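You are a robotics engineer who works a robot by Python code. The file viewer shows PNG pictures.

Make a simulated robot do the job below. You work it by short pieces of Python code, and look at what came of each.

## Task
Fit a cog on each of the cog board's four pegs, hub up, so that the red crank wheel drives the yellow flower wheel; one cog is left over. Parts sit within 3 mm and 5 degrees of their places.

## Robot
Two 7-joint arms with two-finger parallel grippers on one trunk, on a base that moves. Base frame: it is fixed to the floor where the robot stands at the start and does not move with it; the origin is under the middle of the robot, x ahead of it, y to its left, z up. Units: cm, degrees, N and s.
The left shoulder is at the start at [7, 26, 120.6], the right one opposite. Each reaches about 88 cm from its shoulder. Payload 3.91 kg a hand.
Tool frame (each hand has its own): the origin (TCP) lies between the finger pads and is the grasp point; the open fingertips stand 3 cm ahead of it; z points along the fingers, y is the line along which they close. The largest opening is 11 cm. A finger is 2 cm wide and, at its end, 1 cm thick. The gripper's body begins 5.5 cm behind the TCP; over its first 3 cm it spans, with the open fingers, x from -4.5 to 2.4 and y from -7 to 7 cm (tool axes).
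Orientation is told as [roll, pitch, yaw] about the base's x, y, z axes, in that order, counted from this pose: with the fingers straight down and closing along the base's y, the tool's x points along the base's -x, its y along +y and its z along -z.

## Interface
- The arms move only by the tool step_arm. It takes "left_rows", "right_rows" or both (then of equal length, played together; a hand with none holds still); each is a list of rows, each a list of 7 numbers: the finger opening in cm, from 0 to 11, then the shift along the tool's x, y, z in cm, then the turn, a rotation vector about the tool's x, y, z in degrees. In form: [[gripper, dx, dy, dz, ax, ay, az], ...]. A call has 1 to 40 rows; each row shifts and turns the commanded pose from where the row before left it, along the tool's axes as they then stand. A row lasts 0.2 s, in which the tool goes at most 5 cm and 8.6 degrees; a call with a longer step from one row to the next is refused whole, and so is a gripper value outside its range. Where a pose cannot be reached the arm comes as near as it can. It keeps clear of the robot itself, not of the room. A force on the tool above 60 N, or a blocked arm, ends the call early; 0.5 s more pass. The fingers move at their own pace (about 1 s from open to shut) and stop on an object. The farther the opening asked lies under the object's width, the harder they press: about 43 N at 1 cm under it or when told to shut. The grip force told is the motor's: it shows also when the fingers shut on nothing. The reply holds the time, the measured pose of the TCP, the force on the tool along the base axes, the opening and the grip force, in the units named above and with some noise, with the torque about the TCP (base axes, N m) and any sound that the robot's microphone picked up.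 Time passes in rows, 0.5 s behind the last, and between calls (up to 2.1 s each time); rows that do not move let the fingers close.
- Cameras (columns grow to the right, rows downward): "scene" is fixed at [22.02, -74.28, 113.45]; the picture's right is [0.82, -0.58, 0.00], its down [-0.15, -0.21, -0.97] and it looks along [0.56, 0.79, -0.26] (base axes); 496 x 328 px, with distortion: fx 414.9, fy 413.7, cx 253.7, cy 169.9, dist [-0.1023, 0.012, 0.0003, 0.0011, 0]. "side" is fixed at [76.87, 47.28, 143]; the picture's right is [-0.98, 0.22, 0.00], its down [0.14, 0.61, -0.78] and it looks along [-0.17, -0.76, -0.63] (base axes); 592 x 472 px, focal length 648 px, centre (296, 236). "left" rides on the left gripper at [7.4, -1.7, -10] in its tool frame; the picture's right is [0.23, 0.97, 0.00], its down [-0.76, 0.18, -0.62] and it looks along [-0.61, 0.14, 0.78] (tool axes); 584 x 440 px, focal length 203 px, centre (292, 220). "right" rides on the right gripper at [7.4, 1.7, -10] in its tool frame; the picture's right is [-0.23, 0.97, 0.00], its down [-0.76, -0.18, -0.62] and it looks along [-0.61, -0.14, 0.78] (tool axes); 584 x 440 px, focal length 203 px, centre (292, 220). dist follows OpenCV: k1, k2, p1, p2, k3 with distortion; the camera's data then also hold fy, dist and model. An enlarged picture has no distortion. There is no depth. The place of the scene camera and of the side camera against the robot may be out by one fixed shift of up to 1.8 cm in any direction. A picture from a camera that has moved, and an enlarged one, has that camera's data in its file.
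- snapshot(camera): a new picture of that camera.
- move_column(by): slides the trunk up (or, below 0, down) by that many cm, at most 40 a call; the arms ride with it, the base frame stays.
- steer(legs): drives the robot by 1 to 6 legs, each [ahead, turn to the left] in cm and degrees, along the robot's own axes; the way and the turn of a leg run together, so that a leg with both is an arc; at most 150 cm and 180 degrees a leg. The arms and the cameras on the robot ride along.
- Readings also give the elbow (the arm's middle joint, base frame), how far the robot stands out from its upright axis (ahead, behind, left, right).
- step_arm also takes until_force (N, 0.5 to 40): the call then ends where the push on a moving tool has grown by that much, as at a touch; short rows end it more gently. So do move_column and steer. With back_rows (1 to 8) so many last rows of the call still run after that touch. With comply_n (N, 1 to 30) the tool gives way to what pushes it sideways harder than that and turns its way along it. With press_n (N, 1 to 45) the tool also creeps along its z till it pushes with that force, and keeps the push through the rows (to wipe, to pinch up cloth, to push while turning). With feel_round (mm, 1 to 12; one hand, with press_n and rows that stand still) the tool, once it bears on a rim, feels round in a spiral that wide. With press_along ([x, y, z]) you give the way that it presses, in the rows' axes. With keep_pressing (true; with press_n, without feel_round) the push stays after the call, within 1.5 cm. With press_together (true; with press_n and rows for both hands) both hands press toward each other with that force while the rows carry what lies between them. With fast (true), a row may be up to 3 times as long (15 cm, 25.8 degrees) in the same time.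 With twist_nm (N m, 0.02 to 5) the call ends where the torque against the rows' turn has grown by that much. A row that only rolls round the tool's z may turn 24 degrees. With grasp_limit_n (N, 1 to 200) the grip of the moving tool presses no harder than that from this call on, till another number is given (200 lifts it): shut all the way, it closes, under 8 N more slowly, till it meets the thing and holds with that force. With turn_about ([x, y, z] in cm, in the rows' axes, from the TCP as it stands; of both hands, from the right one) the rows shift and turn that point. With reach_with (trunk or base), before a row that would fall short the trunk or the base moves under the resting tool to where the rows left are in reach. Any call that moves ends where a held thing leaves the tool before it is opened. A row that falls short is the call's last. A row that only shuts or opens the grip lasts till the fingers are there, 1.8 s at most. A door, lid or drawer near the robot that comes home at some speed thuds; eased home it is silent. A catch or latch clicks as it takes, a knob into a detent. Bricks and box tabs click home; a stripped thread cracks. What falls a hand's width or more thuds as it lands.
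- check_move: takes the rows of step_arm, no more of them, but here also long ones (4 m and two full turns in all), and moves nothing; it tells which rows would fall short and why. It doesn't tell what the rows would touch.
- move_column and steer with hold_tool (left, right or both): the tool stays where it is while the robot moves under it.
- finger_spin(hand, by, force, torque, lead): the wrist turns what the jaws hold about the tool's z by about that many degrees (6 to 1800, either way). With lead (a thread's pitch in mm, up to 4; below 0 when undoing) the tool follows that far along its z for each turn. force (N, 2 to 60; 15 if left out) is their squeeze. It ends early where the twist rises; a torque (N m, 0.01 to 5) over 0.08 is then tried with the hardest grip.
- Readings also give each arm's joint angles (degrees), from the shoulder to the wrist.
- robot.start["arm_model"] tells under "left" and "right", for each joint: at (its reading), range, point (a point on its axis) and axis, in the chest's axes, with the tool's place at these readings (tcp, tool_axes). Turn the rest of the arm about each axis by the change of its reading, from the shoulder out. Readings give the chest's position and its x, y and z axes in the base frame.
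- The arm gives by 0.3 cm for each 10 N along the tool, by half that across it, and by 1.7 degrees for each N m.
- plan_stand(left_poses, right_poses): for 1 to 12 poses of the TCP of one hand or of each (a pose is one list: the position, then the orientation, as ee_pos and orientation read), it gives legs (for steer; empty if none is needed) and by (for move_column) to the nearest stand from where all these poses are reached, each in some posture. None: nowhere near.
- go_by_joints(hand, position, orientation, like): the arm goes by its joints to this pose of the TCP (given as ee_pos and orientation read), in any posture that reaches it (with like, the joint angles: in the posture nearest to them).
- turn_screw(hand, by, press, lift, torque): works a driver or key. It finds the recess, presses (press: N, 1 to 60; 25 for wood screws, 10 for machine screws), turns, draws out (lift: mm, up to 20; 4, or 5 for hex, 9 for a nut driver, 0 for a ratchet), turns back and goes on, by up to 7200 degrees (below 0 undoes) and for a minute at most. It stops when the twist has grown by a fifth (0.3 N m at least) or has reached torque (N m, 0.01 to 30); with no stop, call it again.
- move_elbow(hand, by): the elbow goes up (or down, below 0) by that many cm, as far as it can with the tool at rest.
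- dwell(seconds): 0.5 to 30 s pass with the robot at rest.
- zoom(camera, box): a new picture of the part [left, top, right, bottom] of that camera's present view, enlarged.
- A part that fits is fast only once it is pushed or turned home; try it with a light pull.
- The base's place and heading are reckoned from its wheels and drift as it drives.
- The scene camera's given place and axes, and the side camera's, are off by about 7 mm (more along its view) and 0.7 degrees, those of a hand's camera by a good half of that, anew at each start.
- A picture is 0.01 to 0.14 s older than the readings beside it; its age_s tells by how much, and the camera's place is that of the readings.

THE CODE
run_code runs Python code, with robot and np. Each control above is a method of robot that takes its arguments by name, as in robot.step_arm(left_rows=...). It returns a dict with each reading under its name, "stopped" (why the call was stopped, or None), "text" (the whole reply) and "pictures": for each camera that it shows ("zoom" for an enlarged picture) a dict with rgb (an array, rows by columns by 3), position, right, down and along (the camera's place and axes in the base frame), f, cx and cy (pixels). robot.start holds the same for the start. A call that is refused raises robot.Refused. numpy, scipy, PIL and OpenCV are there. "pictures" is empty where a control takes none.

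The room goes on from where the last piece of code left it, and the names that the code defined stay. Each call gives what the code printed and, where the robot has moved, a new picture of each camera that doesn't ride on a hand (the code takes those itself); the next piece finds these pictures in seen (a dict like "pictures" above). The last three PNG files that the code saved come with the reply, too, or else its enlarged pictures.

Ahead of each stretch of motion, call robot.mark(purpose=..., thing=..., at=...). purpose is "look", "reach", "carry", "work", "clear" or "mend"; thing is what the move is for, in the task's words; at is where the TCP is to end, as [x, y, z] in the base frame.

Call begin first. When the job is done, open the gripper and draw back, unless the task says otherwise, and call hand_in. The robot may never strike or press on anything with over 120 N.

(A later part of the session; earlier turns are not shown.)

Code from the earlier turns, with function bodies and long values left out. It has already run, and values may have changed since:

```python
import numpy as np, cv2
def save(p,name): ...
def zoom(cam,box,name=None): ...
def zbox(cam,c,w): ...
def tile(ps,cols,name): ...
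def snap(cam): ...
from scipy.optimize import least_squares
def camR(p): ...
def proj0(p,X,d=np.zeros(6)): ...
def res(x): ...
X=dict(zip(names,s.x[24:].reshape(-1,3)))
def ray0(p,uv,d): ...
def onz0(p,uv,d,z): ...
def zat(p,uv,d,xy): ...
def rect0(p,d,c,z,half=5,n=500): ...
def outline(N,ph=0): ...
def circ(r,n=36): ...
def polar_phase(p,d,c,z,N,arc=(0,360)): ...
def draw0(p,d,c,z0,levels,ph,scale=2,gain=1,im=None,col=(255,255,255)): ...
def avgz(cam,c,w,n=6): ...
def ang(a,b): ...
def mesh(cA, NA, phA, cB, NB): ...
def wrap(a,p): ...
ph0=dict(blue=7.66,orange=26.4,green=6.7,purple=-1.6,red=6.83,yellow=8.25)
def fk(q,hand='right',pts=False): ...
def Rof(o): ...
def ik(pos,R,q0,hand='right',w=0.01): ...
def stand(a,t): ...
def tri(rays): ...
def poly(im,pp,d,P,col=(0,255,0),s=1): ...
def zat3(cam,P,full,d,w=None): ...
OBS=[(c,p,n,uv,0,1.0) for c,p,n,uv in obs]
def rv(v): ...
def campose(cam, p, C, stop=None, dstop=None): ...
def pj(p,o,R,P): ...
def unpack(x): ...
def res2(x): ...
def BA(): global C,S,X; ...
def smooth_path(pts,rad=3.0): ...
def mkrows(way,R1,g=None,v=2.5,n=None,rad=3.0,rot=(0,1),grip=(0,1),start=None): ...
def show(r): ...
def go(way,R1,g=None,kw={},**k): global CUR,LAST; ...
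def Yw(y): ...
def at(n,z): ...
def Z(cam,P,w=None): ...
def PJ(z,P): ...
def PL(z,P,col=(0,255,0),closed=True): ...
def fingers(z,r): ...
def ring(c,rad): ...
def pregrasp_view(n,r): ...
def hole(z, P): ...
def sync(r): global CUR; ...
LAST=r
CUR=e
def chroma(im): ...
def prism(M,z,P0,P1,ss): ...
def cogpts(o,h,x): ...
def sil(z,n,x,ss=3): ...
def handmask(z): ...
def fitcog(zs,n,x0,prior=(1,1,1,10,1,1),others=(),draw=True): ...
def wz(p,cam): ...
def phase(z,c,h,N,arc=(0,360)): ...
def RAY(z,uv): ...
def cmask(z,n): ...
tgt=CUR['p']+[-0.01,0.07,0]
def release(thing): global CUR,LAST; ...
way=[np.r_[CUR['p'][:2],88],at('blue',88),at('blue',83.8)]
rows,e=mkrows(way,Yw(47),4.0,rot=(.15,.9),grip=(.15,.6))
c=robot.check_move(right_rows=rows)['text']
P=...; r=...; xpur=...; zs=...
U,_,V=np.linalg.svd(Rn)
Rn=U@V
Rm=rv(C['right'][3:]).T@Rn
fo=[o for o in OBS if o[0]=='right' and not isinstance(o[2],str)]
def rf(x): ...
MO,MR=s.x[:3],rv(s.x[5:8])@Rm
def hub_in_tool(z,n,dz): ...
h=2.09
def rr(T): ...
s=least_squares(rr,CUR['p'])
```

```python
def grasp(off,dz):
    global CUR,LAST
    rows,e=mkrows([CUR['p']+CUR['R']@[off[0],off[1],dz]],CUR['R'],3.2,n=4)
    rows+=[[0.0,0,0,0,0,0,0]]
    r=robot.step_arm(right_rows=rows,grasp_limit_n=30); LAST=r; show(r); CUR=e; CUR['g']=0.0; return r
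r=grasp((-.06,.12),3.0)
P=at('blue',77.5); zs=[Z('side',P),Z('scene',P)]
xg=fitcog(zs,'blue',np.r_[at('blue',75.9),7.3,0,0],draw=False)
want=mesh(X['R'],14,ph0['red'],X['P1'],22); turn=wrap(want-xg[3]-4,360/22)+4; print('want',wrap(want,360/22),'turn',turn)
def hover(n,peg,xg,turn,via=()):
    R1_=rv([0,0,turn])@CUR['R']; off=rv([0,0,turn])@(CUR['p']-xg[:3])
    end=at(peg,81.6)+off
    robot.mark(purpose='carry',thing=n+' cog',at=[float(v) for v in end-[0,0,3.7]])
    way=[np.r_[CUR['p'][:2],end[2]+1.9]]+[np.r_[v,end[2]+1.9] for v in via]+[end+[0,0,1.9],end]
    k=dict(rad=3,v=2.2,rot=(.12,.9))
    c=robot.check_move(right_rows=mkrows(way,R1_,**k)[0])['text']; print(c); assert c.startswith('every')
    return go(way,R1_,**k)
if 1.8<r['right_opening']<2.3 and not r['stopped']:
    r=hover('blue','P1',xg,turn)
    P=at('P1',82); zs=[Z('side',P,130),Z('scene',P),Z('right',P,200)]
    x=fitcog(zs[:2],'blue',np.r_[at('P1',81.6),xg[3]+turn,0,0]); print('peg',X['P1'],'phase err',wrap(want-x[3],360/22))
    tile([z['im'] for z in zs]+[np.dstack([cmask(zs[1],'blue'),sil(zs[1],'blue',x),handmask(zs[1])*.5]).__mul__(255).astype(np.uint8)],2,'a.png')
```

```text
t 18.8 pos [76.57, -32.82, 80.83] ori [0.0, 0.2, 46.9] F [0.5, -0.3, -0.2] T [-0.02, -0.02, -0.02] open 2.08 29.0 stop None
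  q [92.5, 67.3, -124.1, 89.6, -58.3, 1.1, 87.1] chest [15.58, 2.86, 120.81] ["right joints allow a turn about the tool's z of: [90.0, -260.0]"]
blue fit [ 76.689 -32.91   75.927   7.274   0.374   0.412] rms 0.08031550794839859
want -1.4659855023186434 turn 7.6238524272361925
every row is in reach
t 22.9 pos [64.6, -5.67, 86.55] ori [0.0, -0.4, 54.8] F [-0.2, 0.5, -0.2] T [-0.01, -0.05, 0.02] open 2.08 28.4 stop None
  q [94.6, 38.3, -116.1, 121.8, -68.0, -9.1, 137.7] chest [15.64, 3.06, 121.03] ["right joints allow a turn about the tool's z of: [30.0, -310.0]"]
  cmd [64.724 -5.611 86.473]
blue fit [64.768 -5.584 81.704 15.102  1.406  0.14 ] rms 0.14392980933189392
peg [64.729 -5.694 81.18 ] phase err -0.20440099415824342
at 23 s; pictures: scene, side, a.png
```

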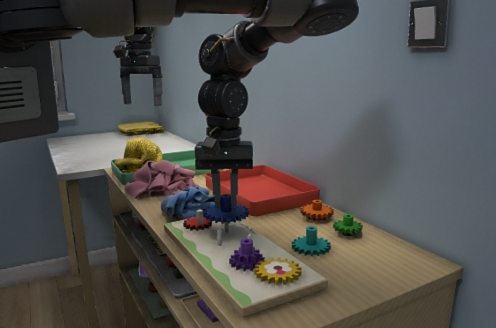

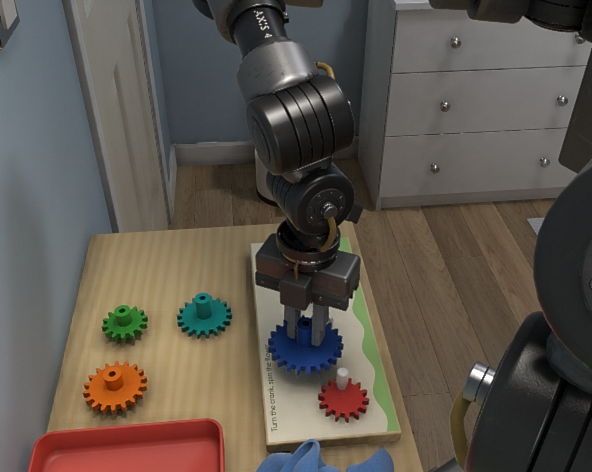

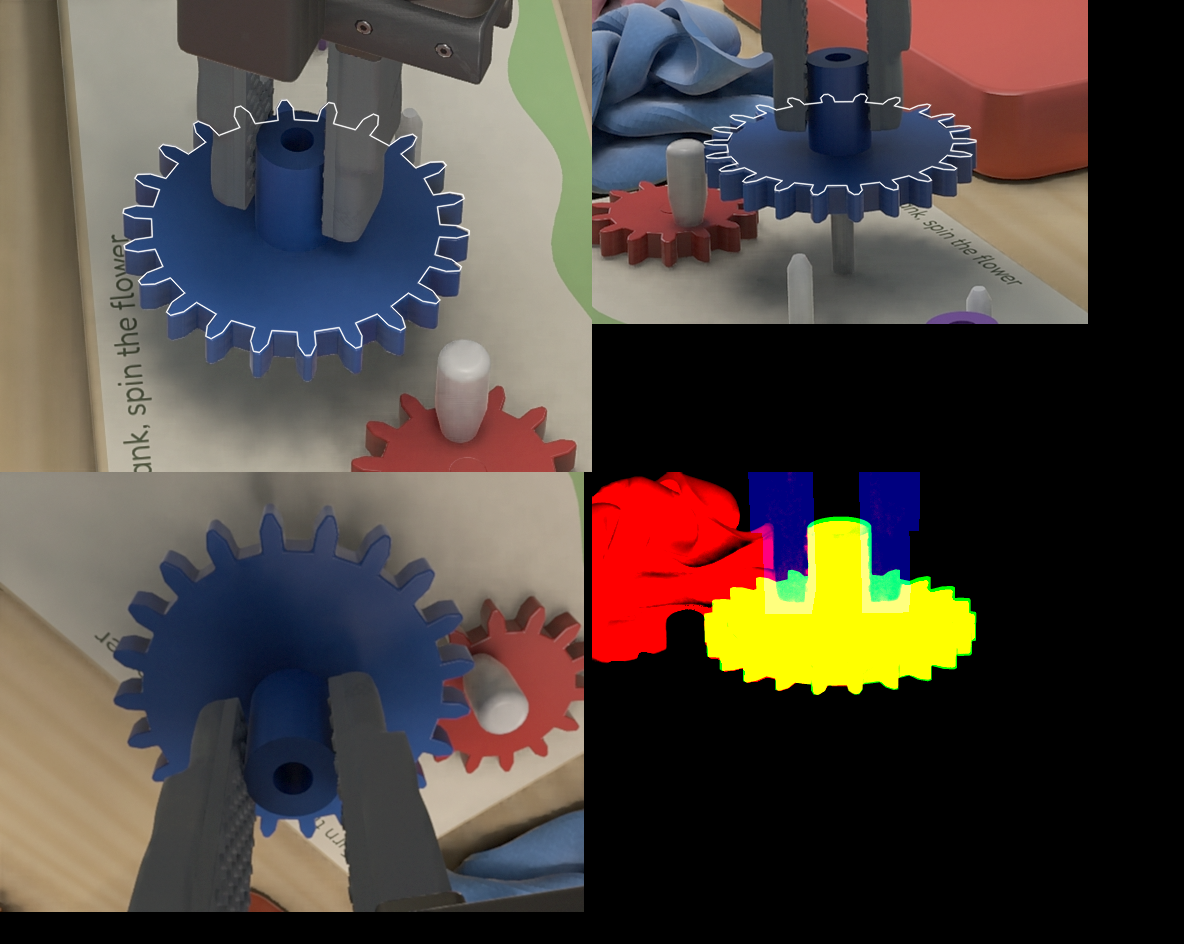

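```python
def hubtop(zs,x):
    top=x[:3]+[0,0,4.2]; return tri([RAY(z,hole(z,top)[0]) for z in zs[:2]])
print(hubtop(zs,x))
_hm=handmask
def handmask(z):
    M=_hm(z)
    if 'skip' in z: M=M|z['skip']
    return M
sk=np.zeros(zs[1]['rgb'].shape[:2],bool); sk[:150,:190]=True; sk[:,:100]=True; zs[1]['skip']=sk
x=fitcog(zs[:2],'blue',x,draw=False); print(X['P1']-x[:3])
```

```text
(array([64.741, -5.679, 85.839]), [0.015, 0.015])
blue fit [64.751 -5.653 81.662 15.089  0.413  0.348] rms 0.08334800601005554
[-0.022 -0.041 -0.481]
at 23 s; pictures: none, as the robot has not moved
```

```python
def lower(n,peg,dxy,dyaw,zc,others=()):
    p0=CUR['p'].copy(); xy=p0[:2]+dxy; R1_=rv([0,0,dyaw])@CUR['R']; zend=p0[2]-(zc-77.92)
    r=go([np.r_[xy,p0[2]-.3],np.r_[xy,zend-.25]],R1_,n=10,rad=.3,rot=(0,.35),kw=dict(until_force=5))
    if r['stopped']: CUR.update(p=np.r_[xy,r['right_ee_pos'][2]],R=R1_)
    print('seated at TCP z',zend)
    P=at(peg,79.5); zs=[Z('side',P,130),Z('scene',P),Z('right',P,220)]
    tile([z['im'] for z in zs],2,'a.png')
    print('hub top',hubtop(zs,np.r_[X[peg][:2],zc-(p0[2]-r['right_ee_pos'][2])]))
    return r,zs
r,zs=lower('blue','P1',np.array([-.02,-.03]),-.2,81.65)
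```

```text
t 25.6 pos [64.66, -5.56, 82.89] ori [0.0, -0.2, 54.3] F [-0.1, 0.2, 0.4] T [-0.03, 0.02, 0.0] open 2.08 28.5 stop stopped in row 10 (right hand): the force on the tool changed by as much as was asked; the commanded pose now lies on the row's line, as far along as the tool got
  q [89.5, 37.7, -116.8, 118.0, -65.6, -12.8, 134.9] chest [15.65, 3.05, 121.02] ["right joints allow a turn about the tool's z of: [40.0, -310.0]", "stopped in row 10 (right hand): the force on the tool changed by as much as was asked; the commanded pose now lies on the row's line, as far along as the tool got"]
  cmd [64.704 -5.641 82.493]
seated at TCP z 82.74250748470642
hub top (array([64.777, -5.707, 82.124]), [0.021, 0.021])
at 26 s; pictures: scene, side, a.png
```

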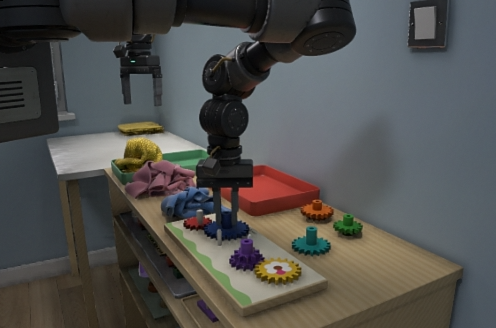

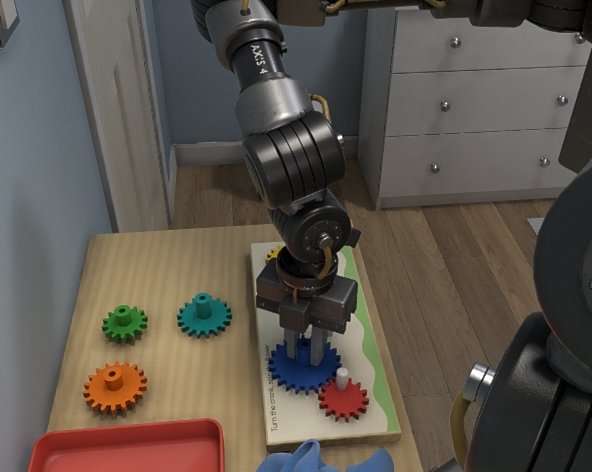

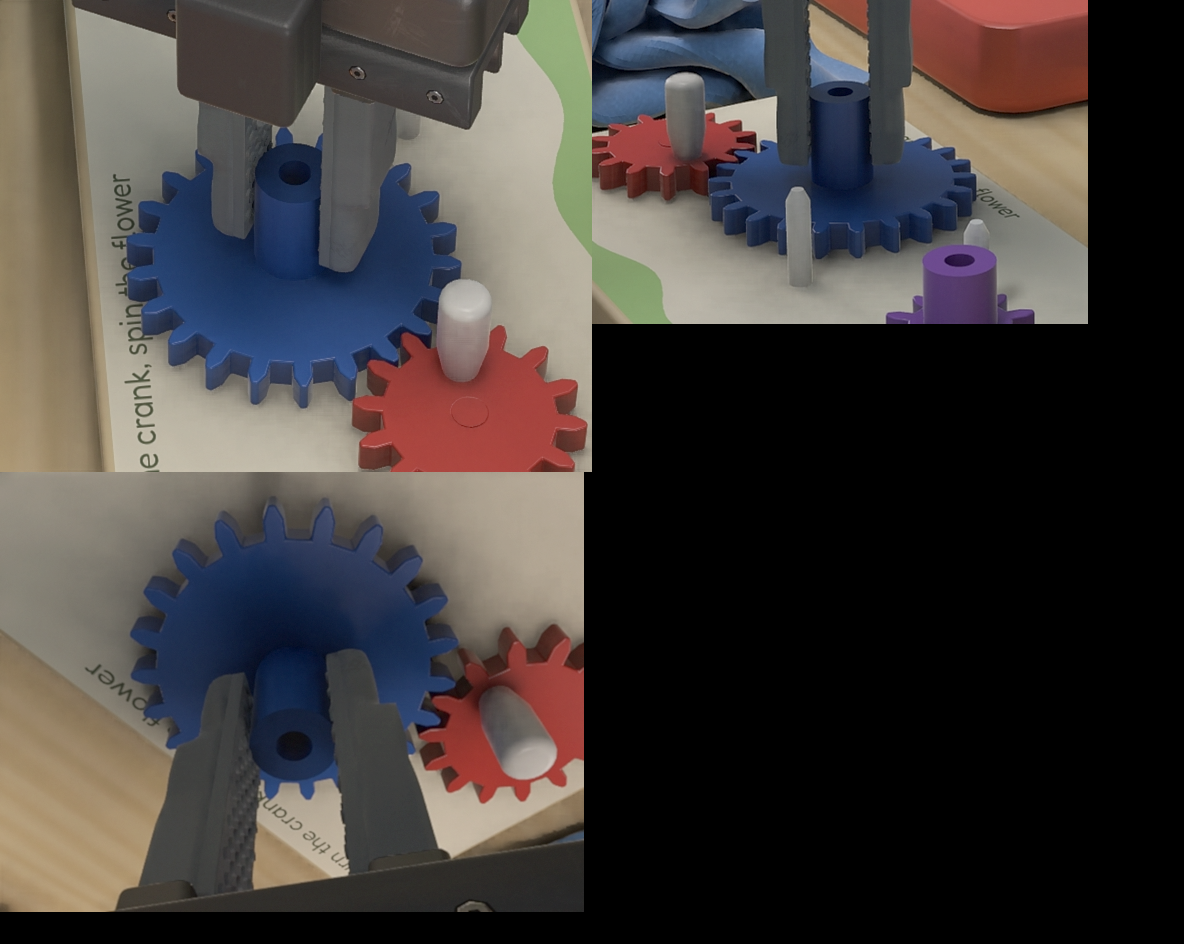

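```python
CUR['p'][2]=82.78
def reach(n,yaw):
    robot.mark(purpose='reach',thing=n+' cog',at=[float(v) for v in at(n,81.4)])
    way=[np.r_[CUR['p'][:2],88],at(n,88),at(n,83.9)]; k=dict(rot=(.15,.85),grip=(.15,.6))
    c=robot.check_move(right_rows=mkrows(way,Yw(yaw),4.0,**k)[0])['text']; print(c); assert c.startswith('every')
    r=go(way,Yw(yaw),4.0,**k); return r,pregrasp_view(n,r)
release('blue cog')
r,zs=reach('orange',22)
print(hub_in_tool(zs[2],'orange',3.8),hub_in_tool(zs[2],'orange',3.7))
P=at('P1',79.5); z2=[Z('side',P),Z('scene',P)]
sk=np.zeros(z2[1]['rgb'].shape[:2],bool); sk[:110]=True; z2[1]['skip']=sk
xblu=fitcog(z2,'blue',np.r_[at('P1',77.9),14.9,0,0],others=('red','purple'),draw=False); print(phase(z2[0],xblu,78.92,22),phase(z2[1],xblu,78.92,22))
tile([z['im'] for z in z2],2,'b.png')
```

```text
t 26.1 pos [64.68, -5.56, 82.87] ori [0.0, -0.2, 54.3] F [-0.3, -0.1, 0.1] T [-0.01, 0.02, -0.01] open 3.4 0.1 stop None
  q [89.5, 37.7, -116.8, 117.9, -65.6, -12.8, 134.8] chest [15.67, 3.05, 121.02] ["right joints allow a turn about the tool's z of: [40.0, -310.0]"]
every row is in reach
t 29.1 pos [88.6, -7.77, 83.96] ori [0.0, -0.2, 22.2] F [0.0, -0.4, 1.4] T [0.04, -0.05, 0.01] open 4.0 0.1 stop None
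  q [88.5, 27.7, -116.9, 54.2, -66.1, 14.4, 119.3] chest [15.59, 2.87, 121.09] ["right joints allow a turn about the tool's z of: [60.0, -310.0]"]
  cmd [88.648 -7.811 83.9  ]
[-0.05   0.236  3.8  ] [0.005 0.247 3.7  ]
blue fit [64.781 -5.69  77.945 14.769  0.689  0.127] rms 0.14728906750679016
-1.54 -1.36
at 29 s; pictures: scene, side, a.png, b.png
```

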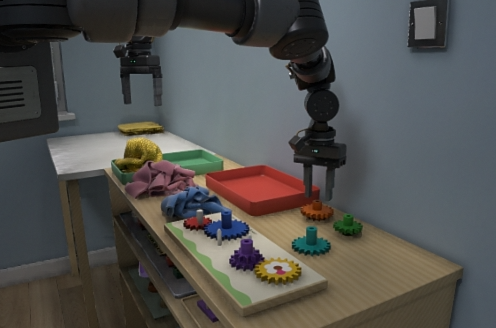

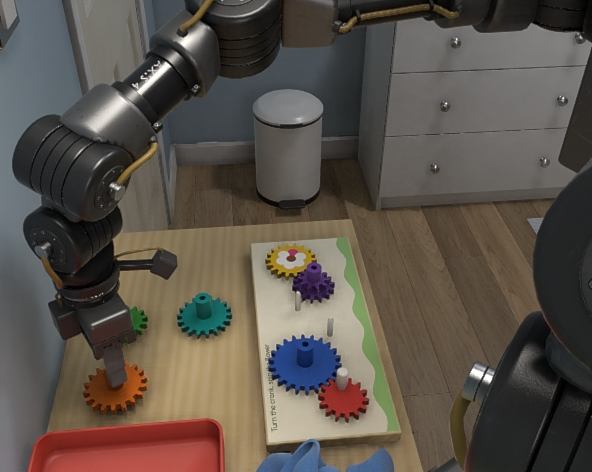

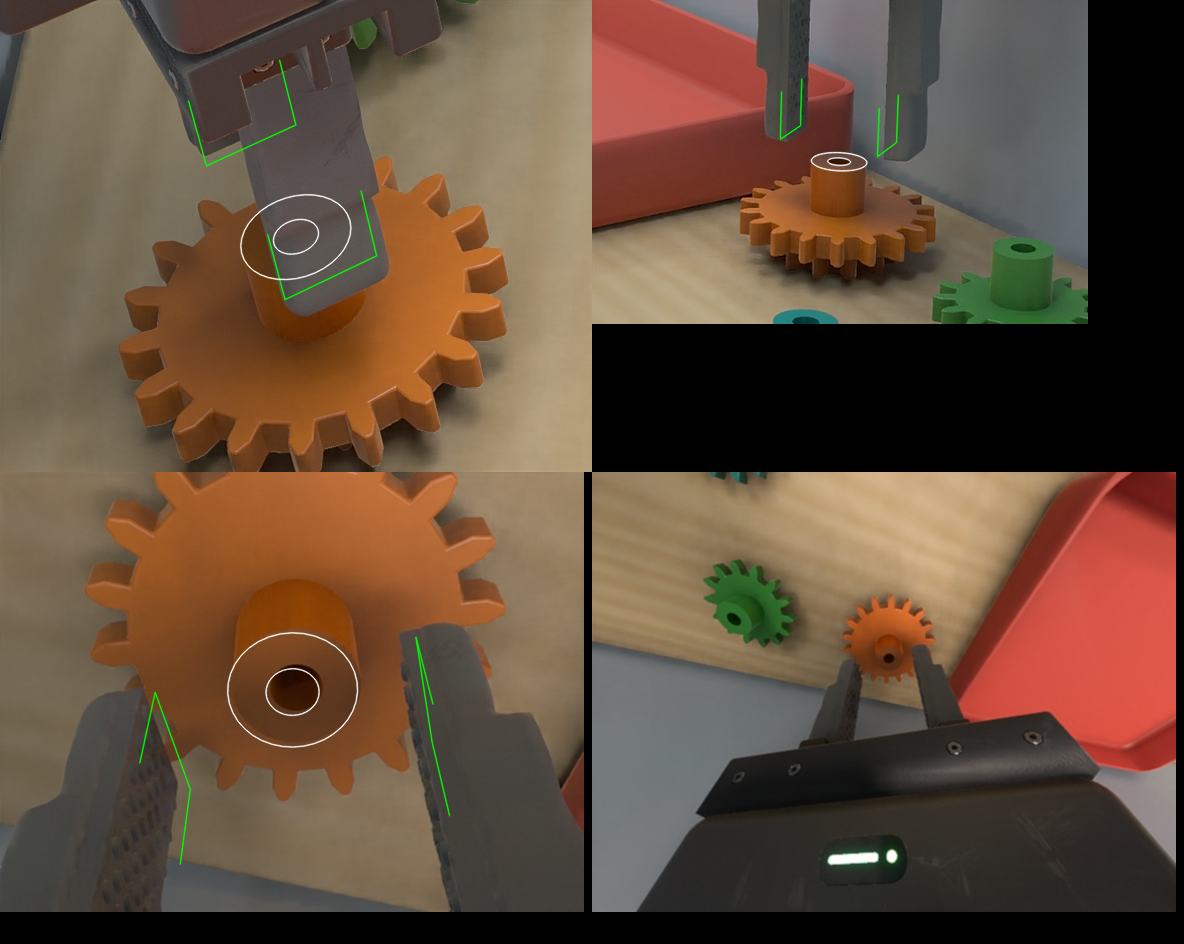

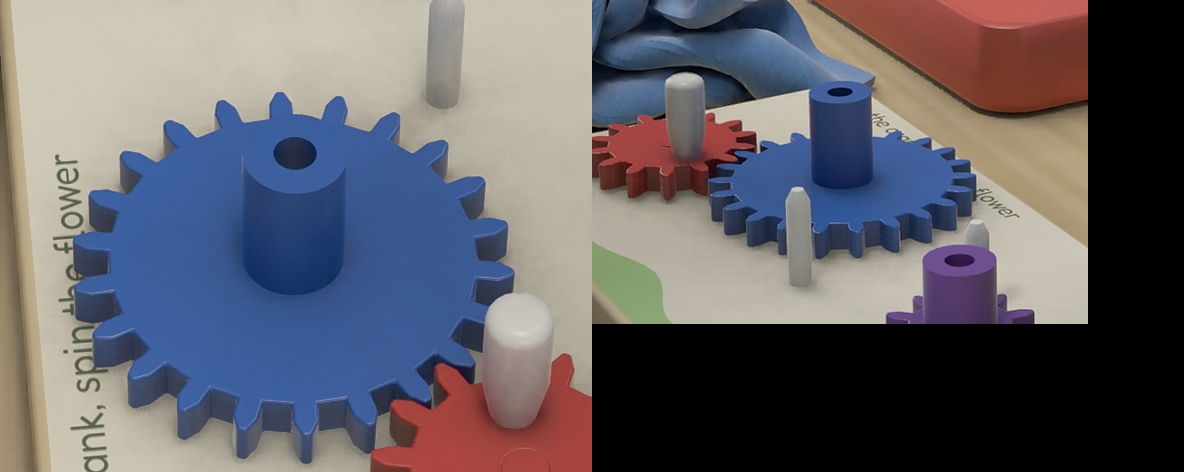

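```python
r=grasp((-.04,.24),2.45)
P=at('orange',78); zs=[Z('side',P),Z('scene',P)]
xg=fitcog(zs,'orange',np.r_[at('orange',75.9),26.05,0,0],others=('red','green'),draw=False); print(phase(zs[0],xg,78.1,18,(0,180)))
want=wrap(mesh(X['P1'],22,14.85,X['P2'],10)-59,36)+59; turn=want-xg[3]; print('want',want,'turn',turn)
g1=mesh(X['P2'],18,want,X['P3'],14); g2=mesh(X['P4'],10,xpur[3],X['P3'],14); print('green',wrap(g1,360/14),wrap(g2,360/14))
if 1.8<r['right_opening']<2.3 and not r['stopped'] and np.linalg.norm(xg[:3]-at('orange',75.9))<.25:
    r=hover('orange','P2',xg,turn)
    P=at('P2',82.5); zs=[Z('side',P,130),Z('scene',P),Z('right',P,200)]
    x=fitcog(zs[:2],'orange',np.r_[at('P2',81.6),xg[3]+turn,0,0],others=('red','purple')); print('peg',X['P2'],'phase err',want-x[3],hubtop(zs,x))
    tile([z['im'] for z in zs]+[np.dstack([cmask(zs[1],'orange'),sil(zs[1],'orange',x),handmask(zs[1])*.5]).__mul__(255).astype(np.uint8)],2,'a.png')
```

```text
t 31.2 pos [88.65, -7.62, 81.48] ori [0.0, -0.2, 22.2] F [0.3, 0.6, 0.3] T [0.01, 0.01, 0.0] open 2.02 27.4 stop None
  q [86.4, 26.1, -119.4, 51.9, -62.6, 15.8, 119.8] chest [15.58, 2.87, 121.1] ["right joints allow a turn about the tool's z of: [70.0, -310.0]"]
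orange fit [88.629 -7.752 75.894 25.751  0.375  0.618] rms 0.16254431009292603
5.9
want 59.023468663348126 turn 33.27217715886101
green 4.436514712597635 4.969073944067407
every row is in reach
t 35.0 pos [60.12, -10.05, 87.12] ori [-0.1, 0.0, 55.5] F [-0.7, 0.2, 0.1] T [0.02, -0.02, -0.01] open 2.02 27.7 stop None
  q [94.7, 44.2, -116.8, 134.5, -70.4, -13.7, 143.3] chest [15.6, 2.86, 121.04] ["right joints allow a turn about the tool's z of: [20.0, -310.0]"]
  cmd [ 60.089 -10.163  87.156]
orange fit [ 60.138 -10.32   81.581  59.082   0.137  -0.305] rms 0.18990585207939148
peg [ 60.214 -10.293  81.18 ] phase err -0.05831494795212677 (array([ 60.154, -10.215,  85.821]), [0.018, 0.018])
at 35 s; pictures: scene, side, a.png
```

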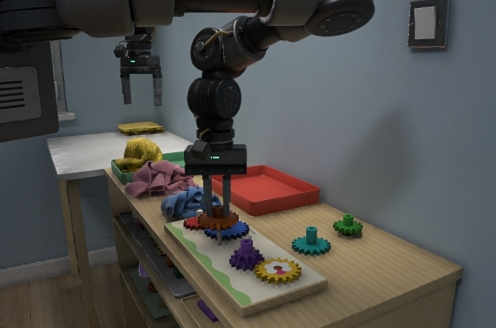

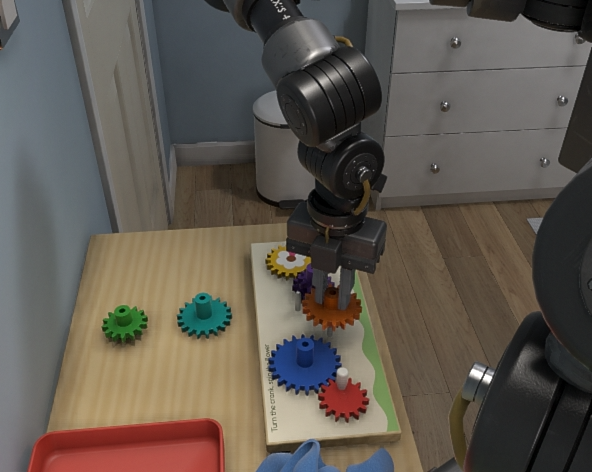

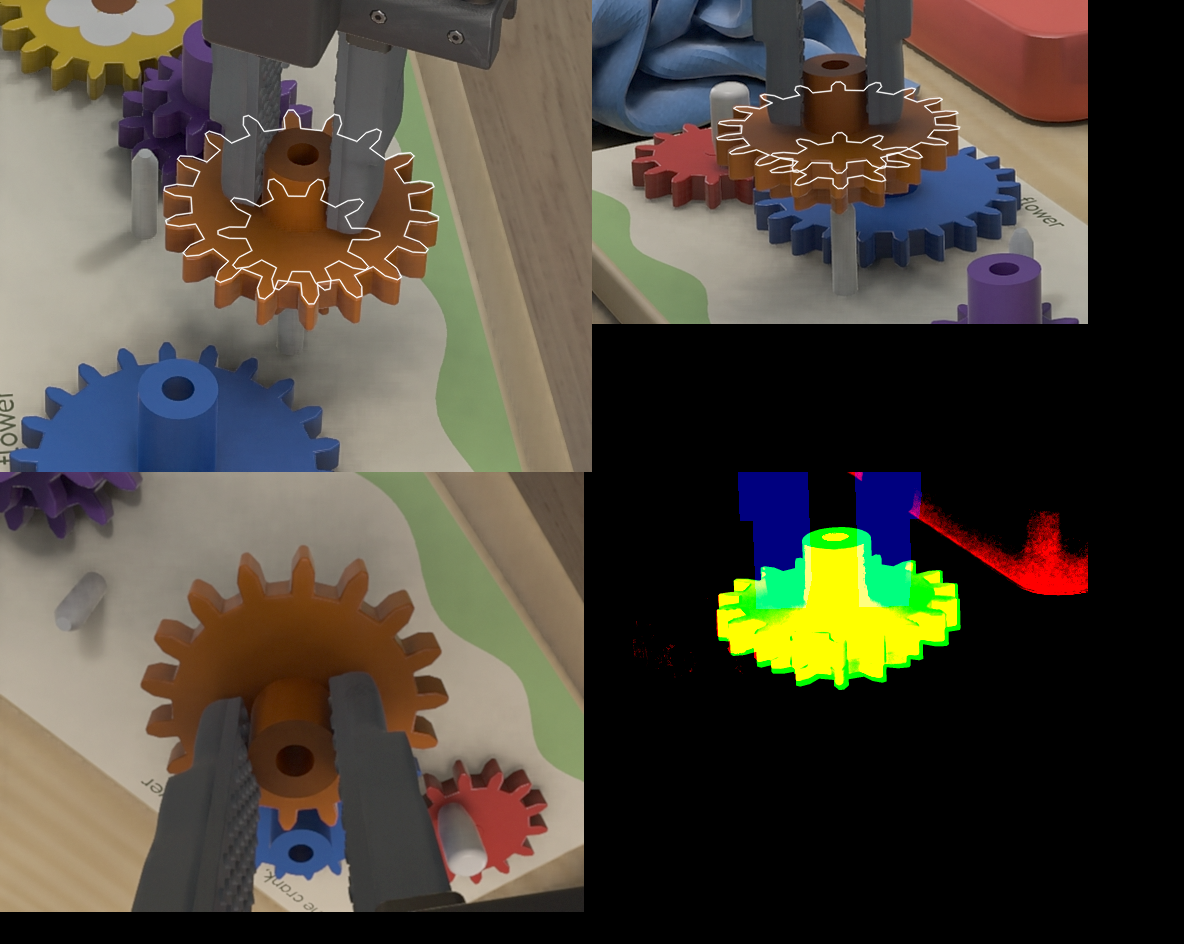

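```python
zh=CUR['p'][2]
r,zs=lower('orange','P2',np.array([.07,-.05]),0,81.62)
```

```text
t 37.7 pos [60.18, -10.23, 83.54] ori [-0.1, -0.1, 55.3] F [0.0, 0.5, 0.4] T [0.01, -0.02, 0.01] open 2.02 27.3 stop stopped in row 10 (right hand): the force on the tool changed by as much as was asked; the commanded pose now lies on the row's line, as far along as the tool got
  q [88.9, 44.1, -117.5, 130.2, -68.1, -18.5, 138.9] chest [15.56, 2.87, 121.04] ["right joints allow a turn about the tool's z of: [30.0, -310.0]", "stopped in row 10 (right hand): the force on the tool changed by as much as was asked; the commanded pose now lies on the row's line, as far along as the tool got"]
  cmd [ 60.159 -10.213  83.206]
seated at TCP z 83.45616035623412
hub top (array([ 60.267, -10.334,  82.119]), [0.014, 0.014])
at 38 s; pictures: scene, side, a.png
```

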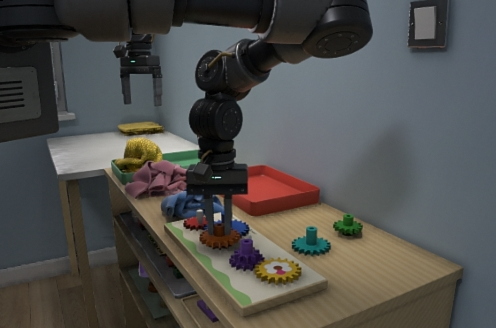

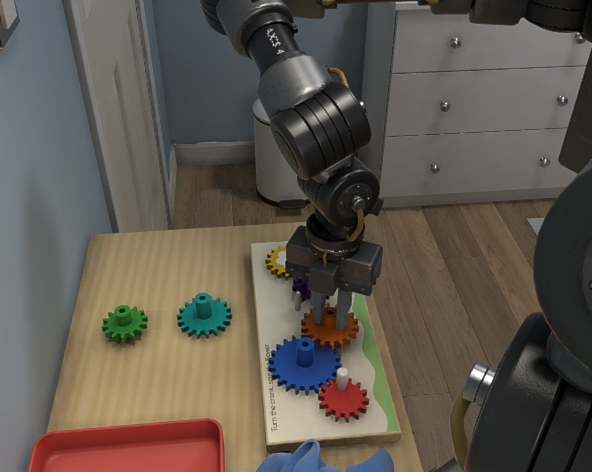

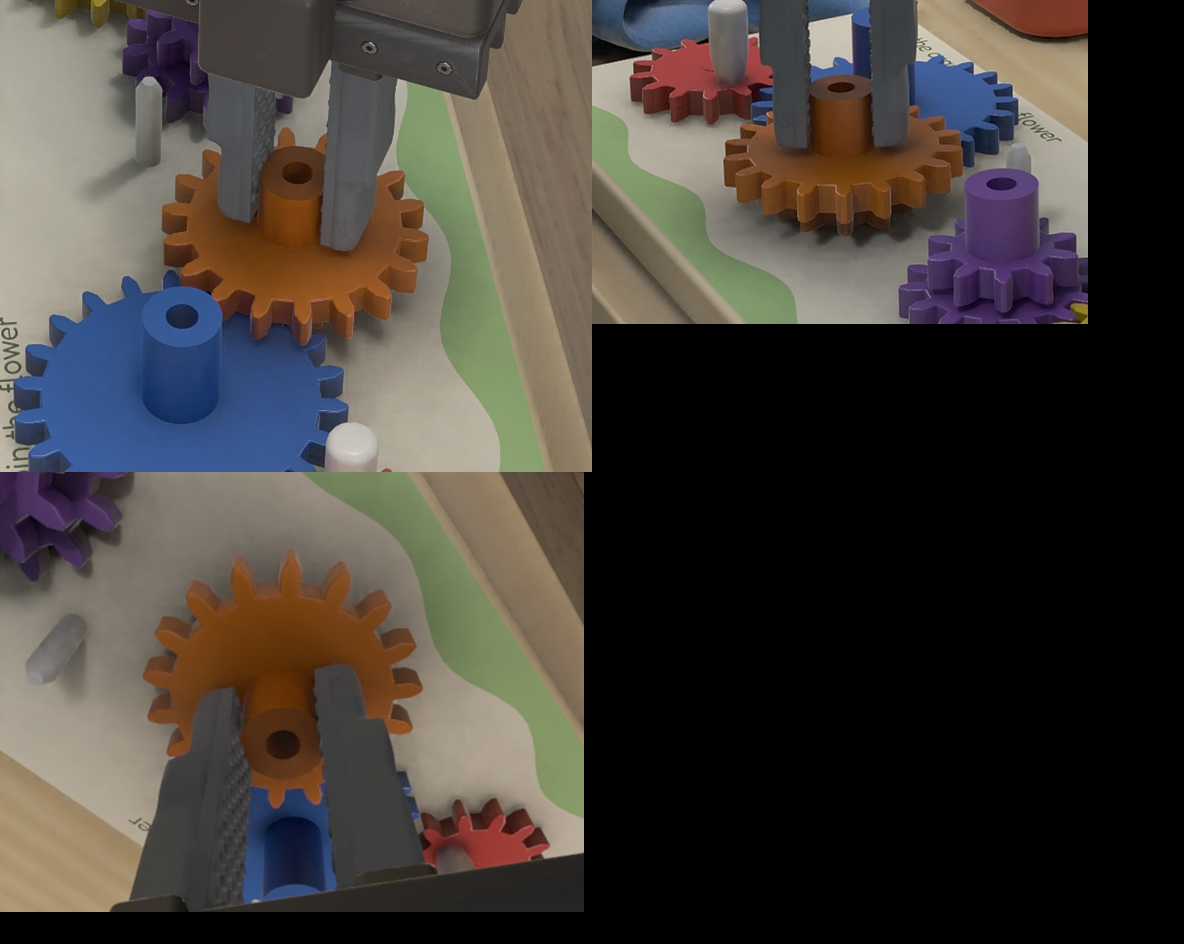

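```python
CUR['p'][2]=83.48
release('orange cog')
r,zs=reach('green',47)
print(hub_in_tool(zs[2],'green',3.8),hub_in_tool(zs[2],'green',3.7))
P=at('P2',79.5); z2=[Z('side',P),Z('scene',P)]
ho=hubtop(z2,at('P2',77.92))[0]; print(ho,phase(z2[0],ho,80.12,18),phase(z2[1],ho,80.12,18))
P=at('P4',79.5); z3=[Z('side',P),Z('scene',P)]
xpur=fitcog(z3,'purple',xpur,others=('yellow',),draw=False); hp=hubtop(z3,xpur)[0]; print(hp)
tile([z['im'] for z in z2+z3],2,'b.png')
```

```text
t 38.7 pos [60.21, -10.23, 83.52] ori [-0.1, -0.1, 55.3] F [0.1, -0.2, -0.3] T [-0.02, -0.01, 0.02] open 3.45 0.1 stop None
  q [88.9, 44.1, -117.5, 130.2, -68.1, -18.5, 138.9] chest [15.58, 2.87, 121.04] ["right joints allow a turn about the tool's z of: [30.0, -310.0]"]
every row is in reach
t 42.1 pos [87.34, -18.63, 83.94] ori [0.1, 0.0, 46.9] F [-0.2, 0.1, 0.9] T [-0.02, 0.01, -0.01] open 4.05 0.1 stop None
  q [91.0, 42.1, -119.7, 65.0, -63.5, 12.7, 90.3] chest [15.76, 2.93, 120.93] ["right joints allow a turn about the tool's z of: [90.0, -270.0]"]
  cmd [ 87.281 -18.672  83.9  ]
[-0.152  0.183  3.8  ] [-0.096  0.194  3.7  ]
[ 60.264 -10.332  82.111] -1.11 -1.23
purple fit [ 60.236 -19.511  77.928  19.466   0.155  -0.187] rms 0.11034315079450607
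[ 60.239 -19.502  82.107]
at 42 s; pictures: scene, side, a.png, b.png
```

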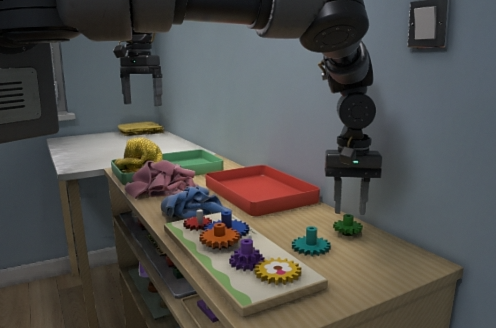

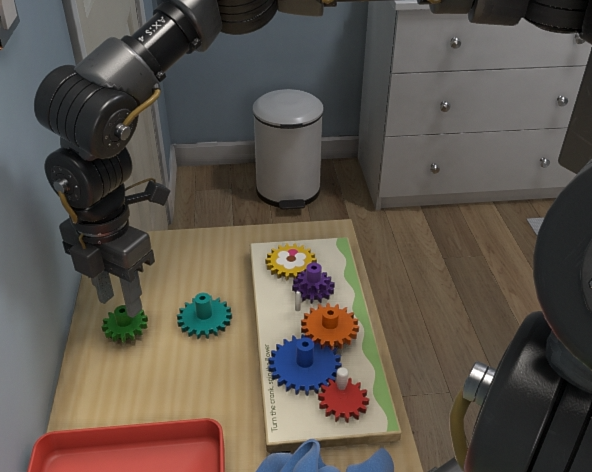

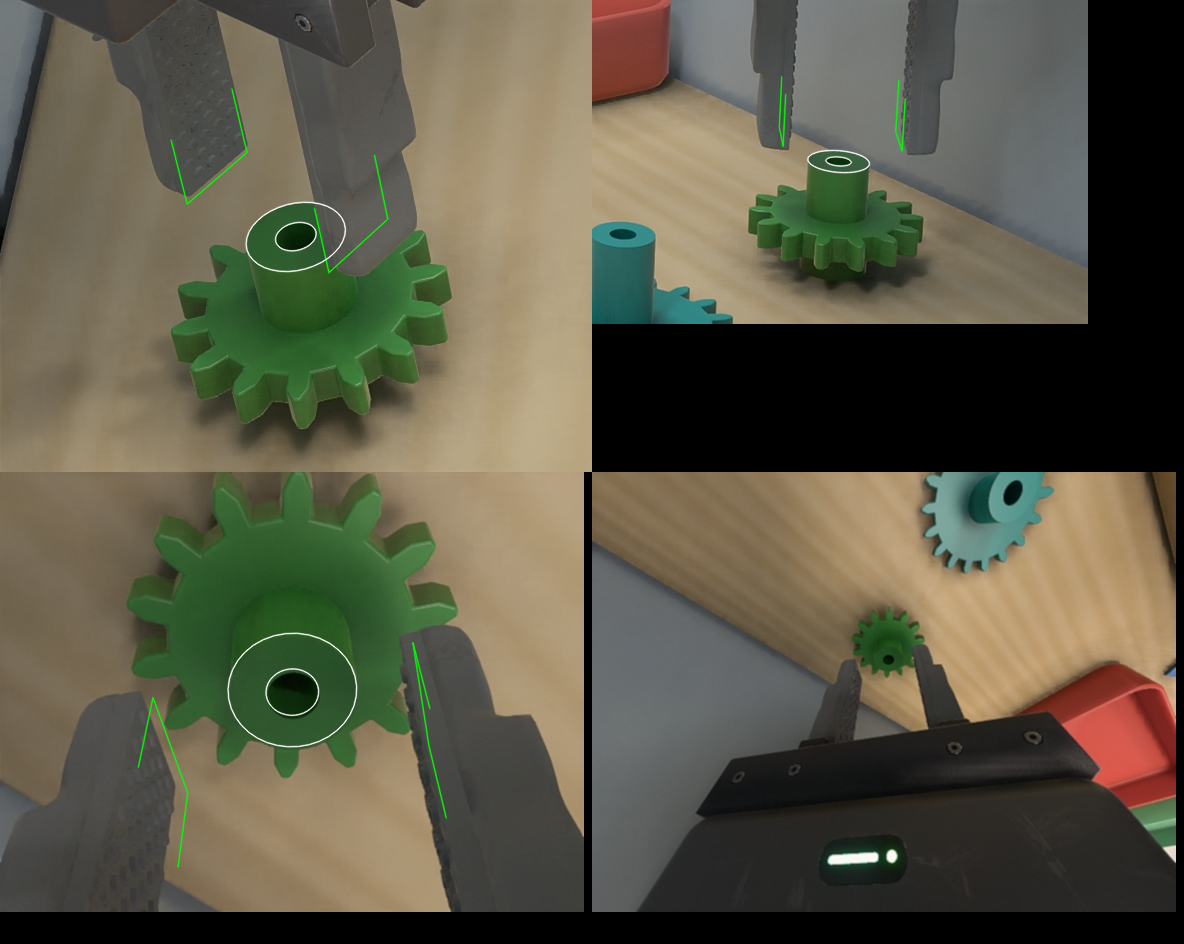

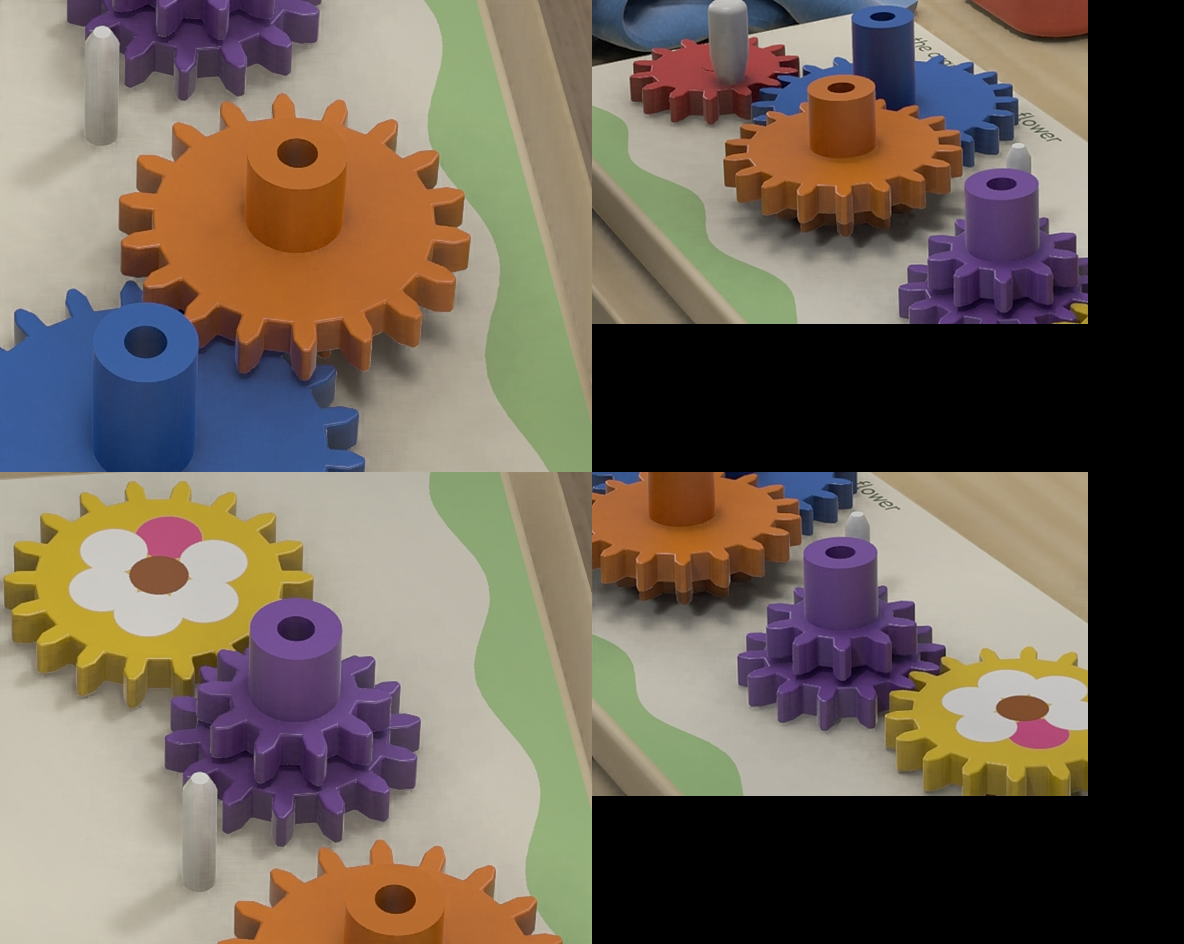

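```python
r=grasp((-.13,.19),2.45)
P=at('green',78); zs=[Z('side',P),Z('scene',P)]
xg=fitcog(zs,'green',np.r_[at('green',75.9),6.35,0,0],draw=False); print(phase(zs[0],xg,78.1,14,(0,180)))
g1=wrap(mesh(ho,18,-1.15,X['P3'],14),360/14); g2=wrap(mesh(hp,10,xpur[3],X['P3'],14),360/14); want=(g1+g2)/2; turn=want-xg[3]; print(g1,g2,turn)
if 1.8<r['right_opening']<2.3 and not r['stopped'] and np.linalg.norm(xg[:3]-at('green',75.9))<.25:
    r=hover('green','P3',xg,turn)
    P=at('P3',82.5); zs=[Z('side',P,110),Z('scene',P),Z('right',P,200)]
    x=fitcog(zs[:2],'green',np.r_[at('P3',81.6),xg[3]+turn,0,0],others=('purple',)); print('peg',X['P3'],'phase err',want-x[3],hubtop(zs,x))
    tile([z['im'] for z in zs]+[np.dstack([cmask(zs[1],'green'),sil(zs[1],'green',x),handmask(zs[1])*.5]).__mul__(255).astype(np.uint8)],2,'a.png')
```

```text
t 44.1 pos [87.32, -18.45, 81.55] ori [0.1, 0.1, 46.9] F [-0.1, 0.1, 0.2] T [0.0, 0.0, 0.0] open 2.02 27.9 stop None
  q [87.9, 40.9, -119.4, 62.6, -61.4, 12.4, 89.9] chest [15.76, 2.93, 120.93] ["right joints allow a turn about the tool's z of: [90.0, -270.0]"]
green fit [ 87.269 -18.655  75.892   6.23    0.321   0.414] rms 0.07614560425281525
8.36
4.1598367461288355 5.539838306144919 -1.379714604622694
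every row is in reach
t 47.5 pos [63.33, -15.73, 87.18] ori [0.0, 0.0, 45.9] F [0.0, -1.0, -0.2] T [0.03, 0.04, 0.0] open 2.01 27.8 stop None
  q [95.6, 55.8, -116.2, 130.2, -71.3, -11.3, 137.5] chest [15.79, 2.91, 120.92] ["right joints allow a turn about the tool's z of: [30.0, -310.0]"]
  cmd [ 63.355 -15.691  87.158]
green fit [ 63.396 -15.884  81.744   4.86   -0.649   0.33 ] rms 0.07416193187236786
peg [ 63.388 -15.899  81.183] phase err -0.010005225611656954 (array([ 63.419, -15.832,  85.916]), [0.011, 0.011])
at 47 s; pictures: scene, side, a.png
```

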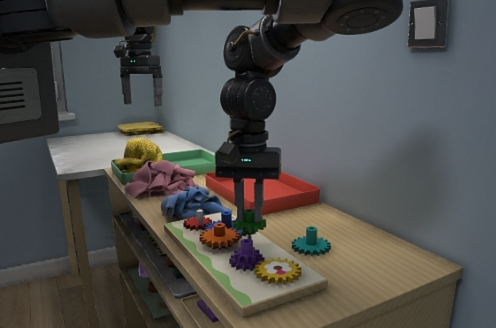

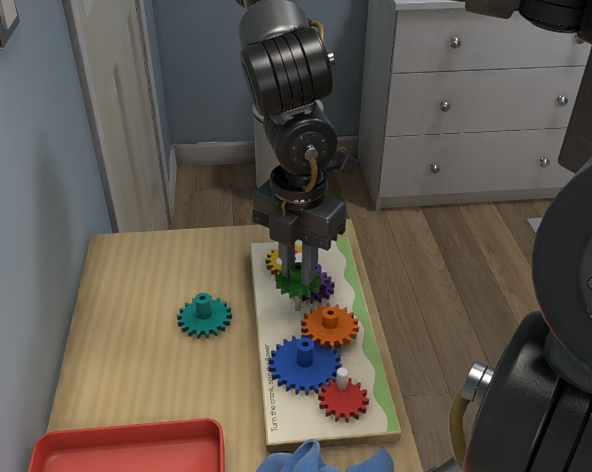

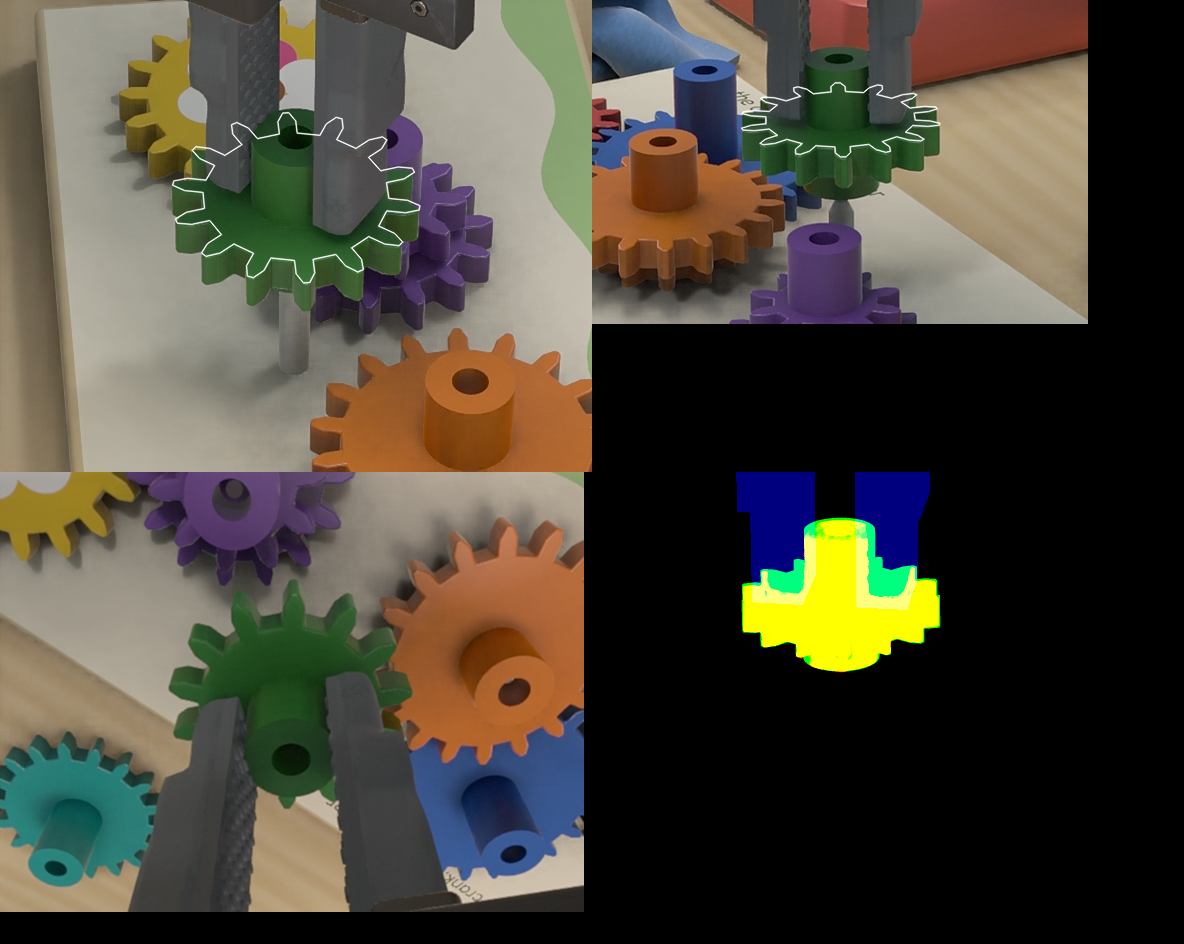

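```python
r,zs=lower('green','P3',np.array([-.01,-.03]),0,81.73)
```

```text
t 50.2 pos [63.44, -15.76, 83.5] ori [0.0, 0.0, 45.9] F [-0.1, -0.3, 0.0] T [0.0, 0.03, 0.0] open 2.01 28.1 stop stopped in row 10 (right hand): the force on the tool changed by as much as was asked; the commanded pose now lies on the row's line, as far along as the tool got
  q [89.5, 55.0, -116.8, 126.1, -67.6, -15.9, 133.7] chest [15.75, 2.92, 120.91] ["right joints allow a turn about the tool's z of: [30.0, -300.0]", "stopped in row 10 (right hand): the force on the tool changed by as much as was asked; the commanded pose now lies on the row's line, as far along as the tool got"]
  cmd [ 63.345 -15.721  83.098]
seated at TCP z 83.34791582665075
hub top (array([ 63.404, -15.838,  82.113]), [0.015, 0.015])
at 50 s; pictures: scene, side, a.png
```

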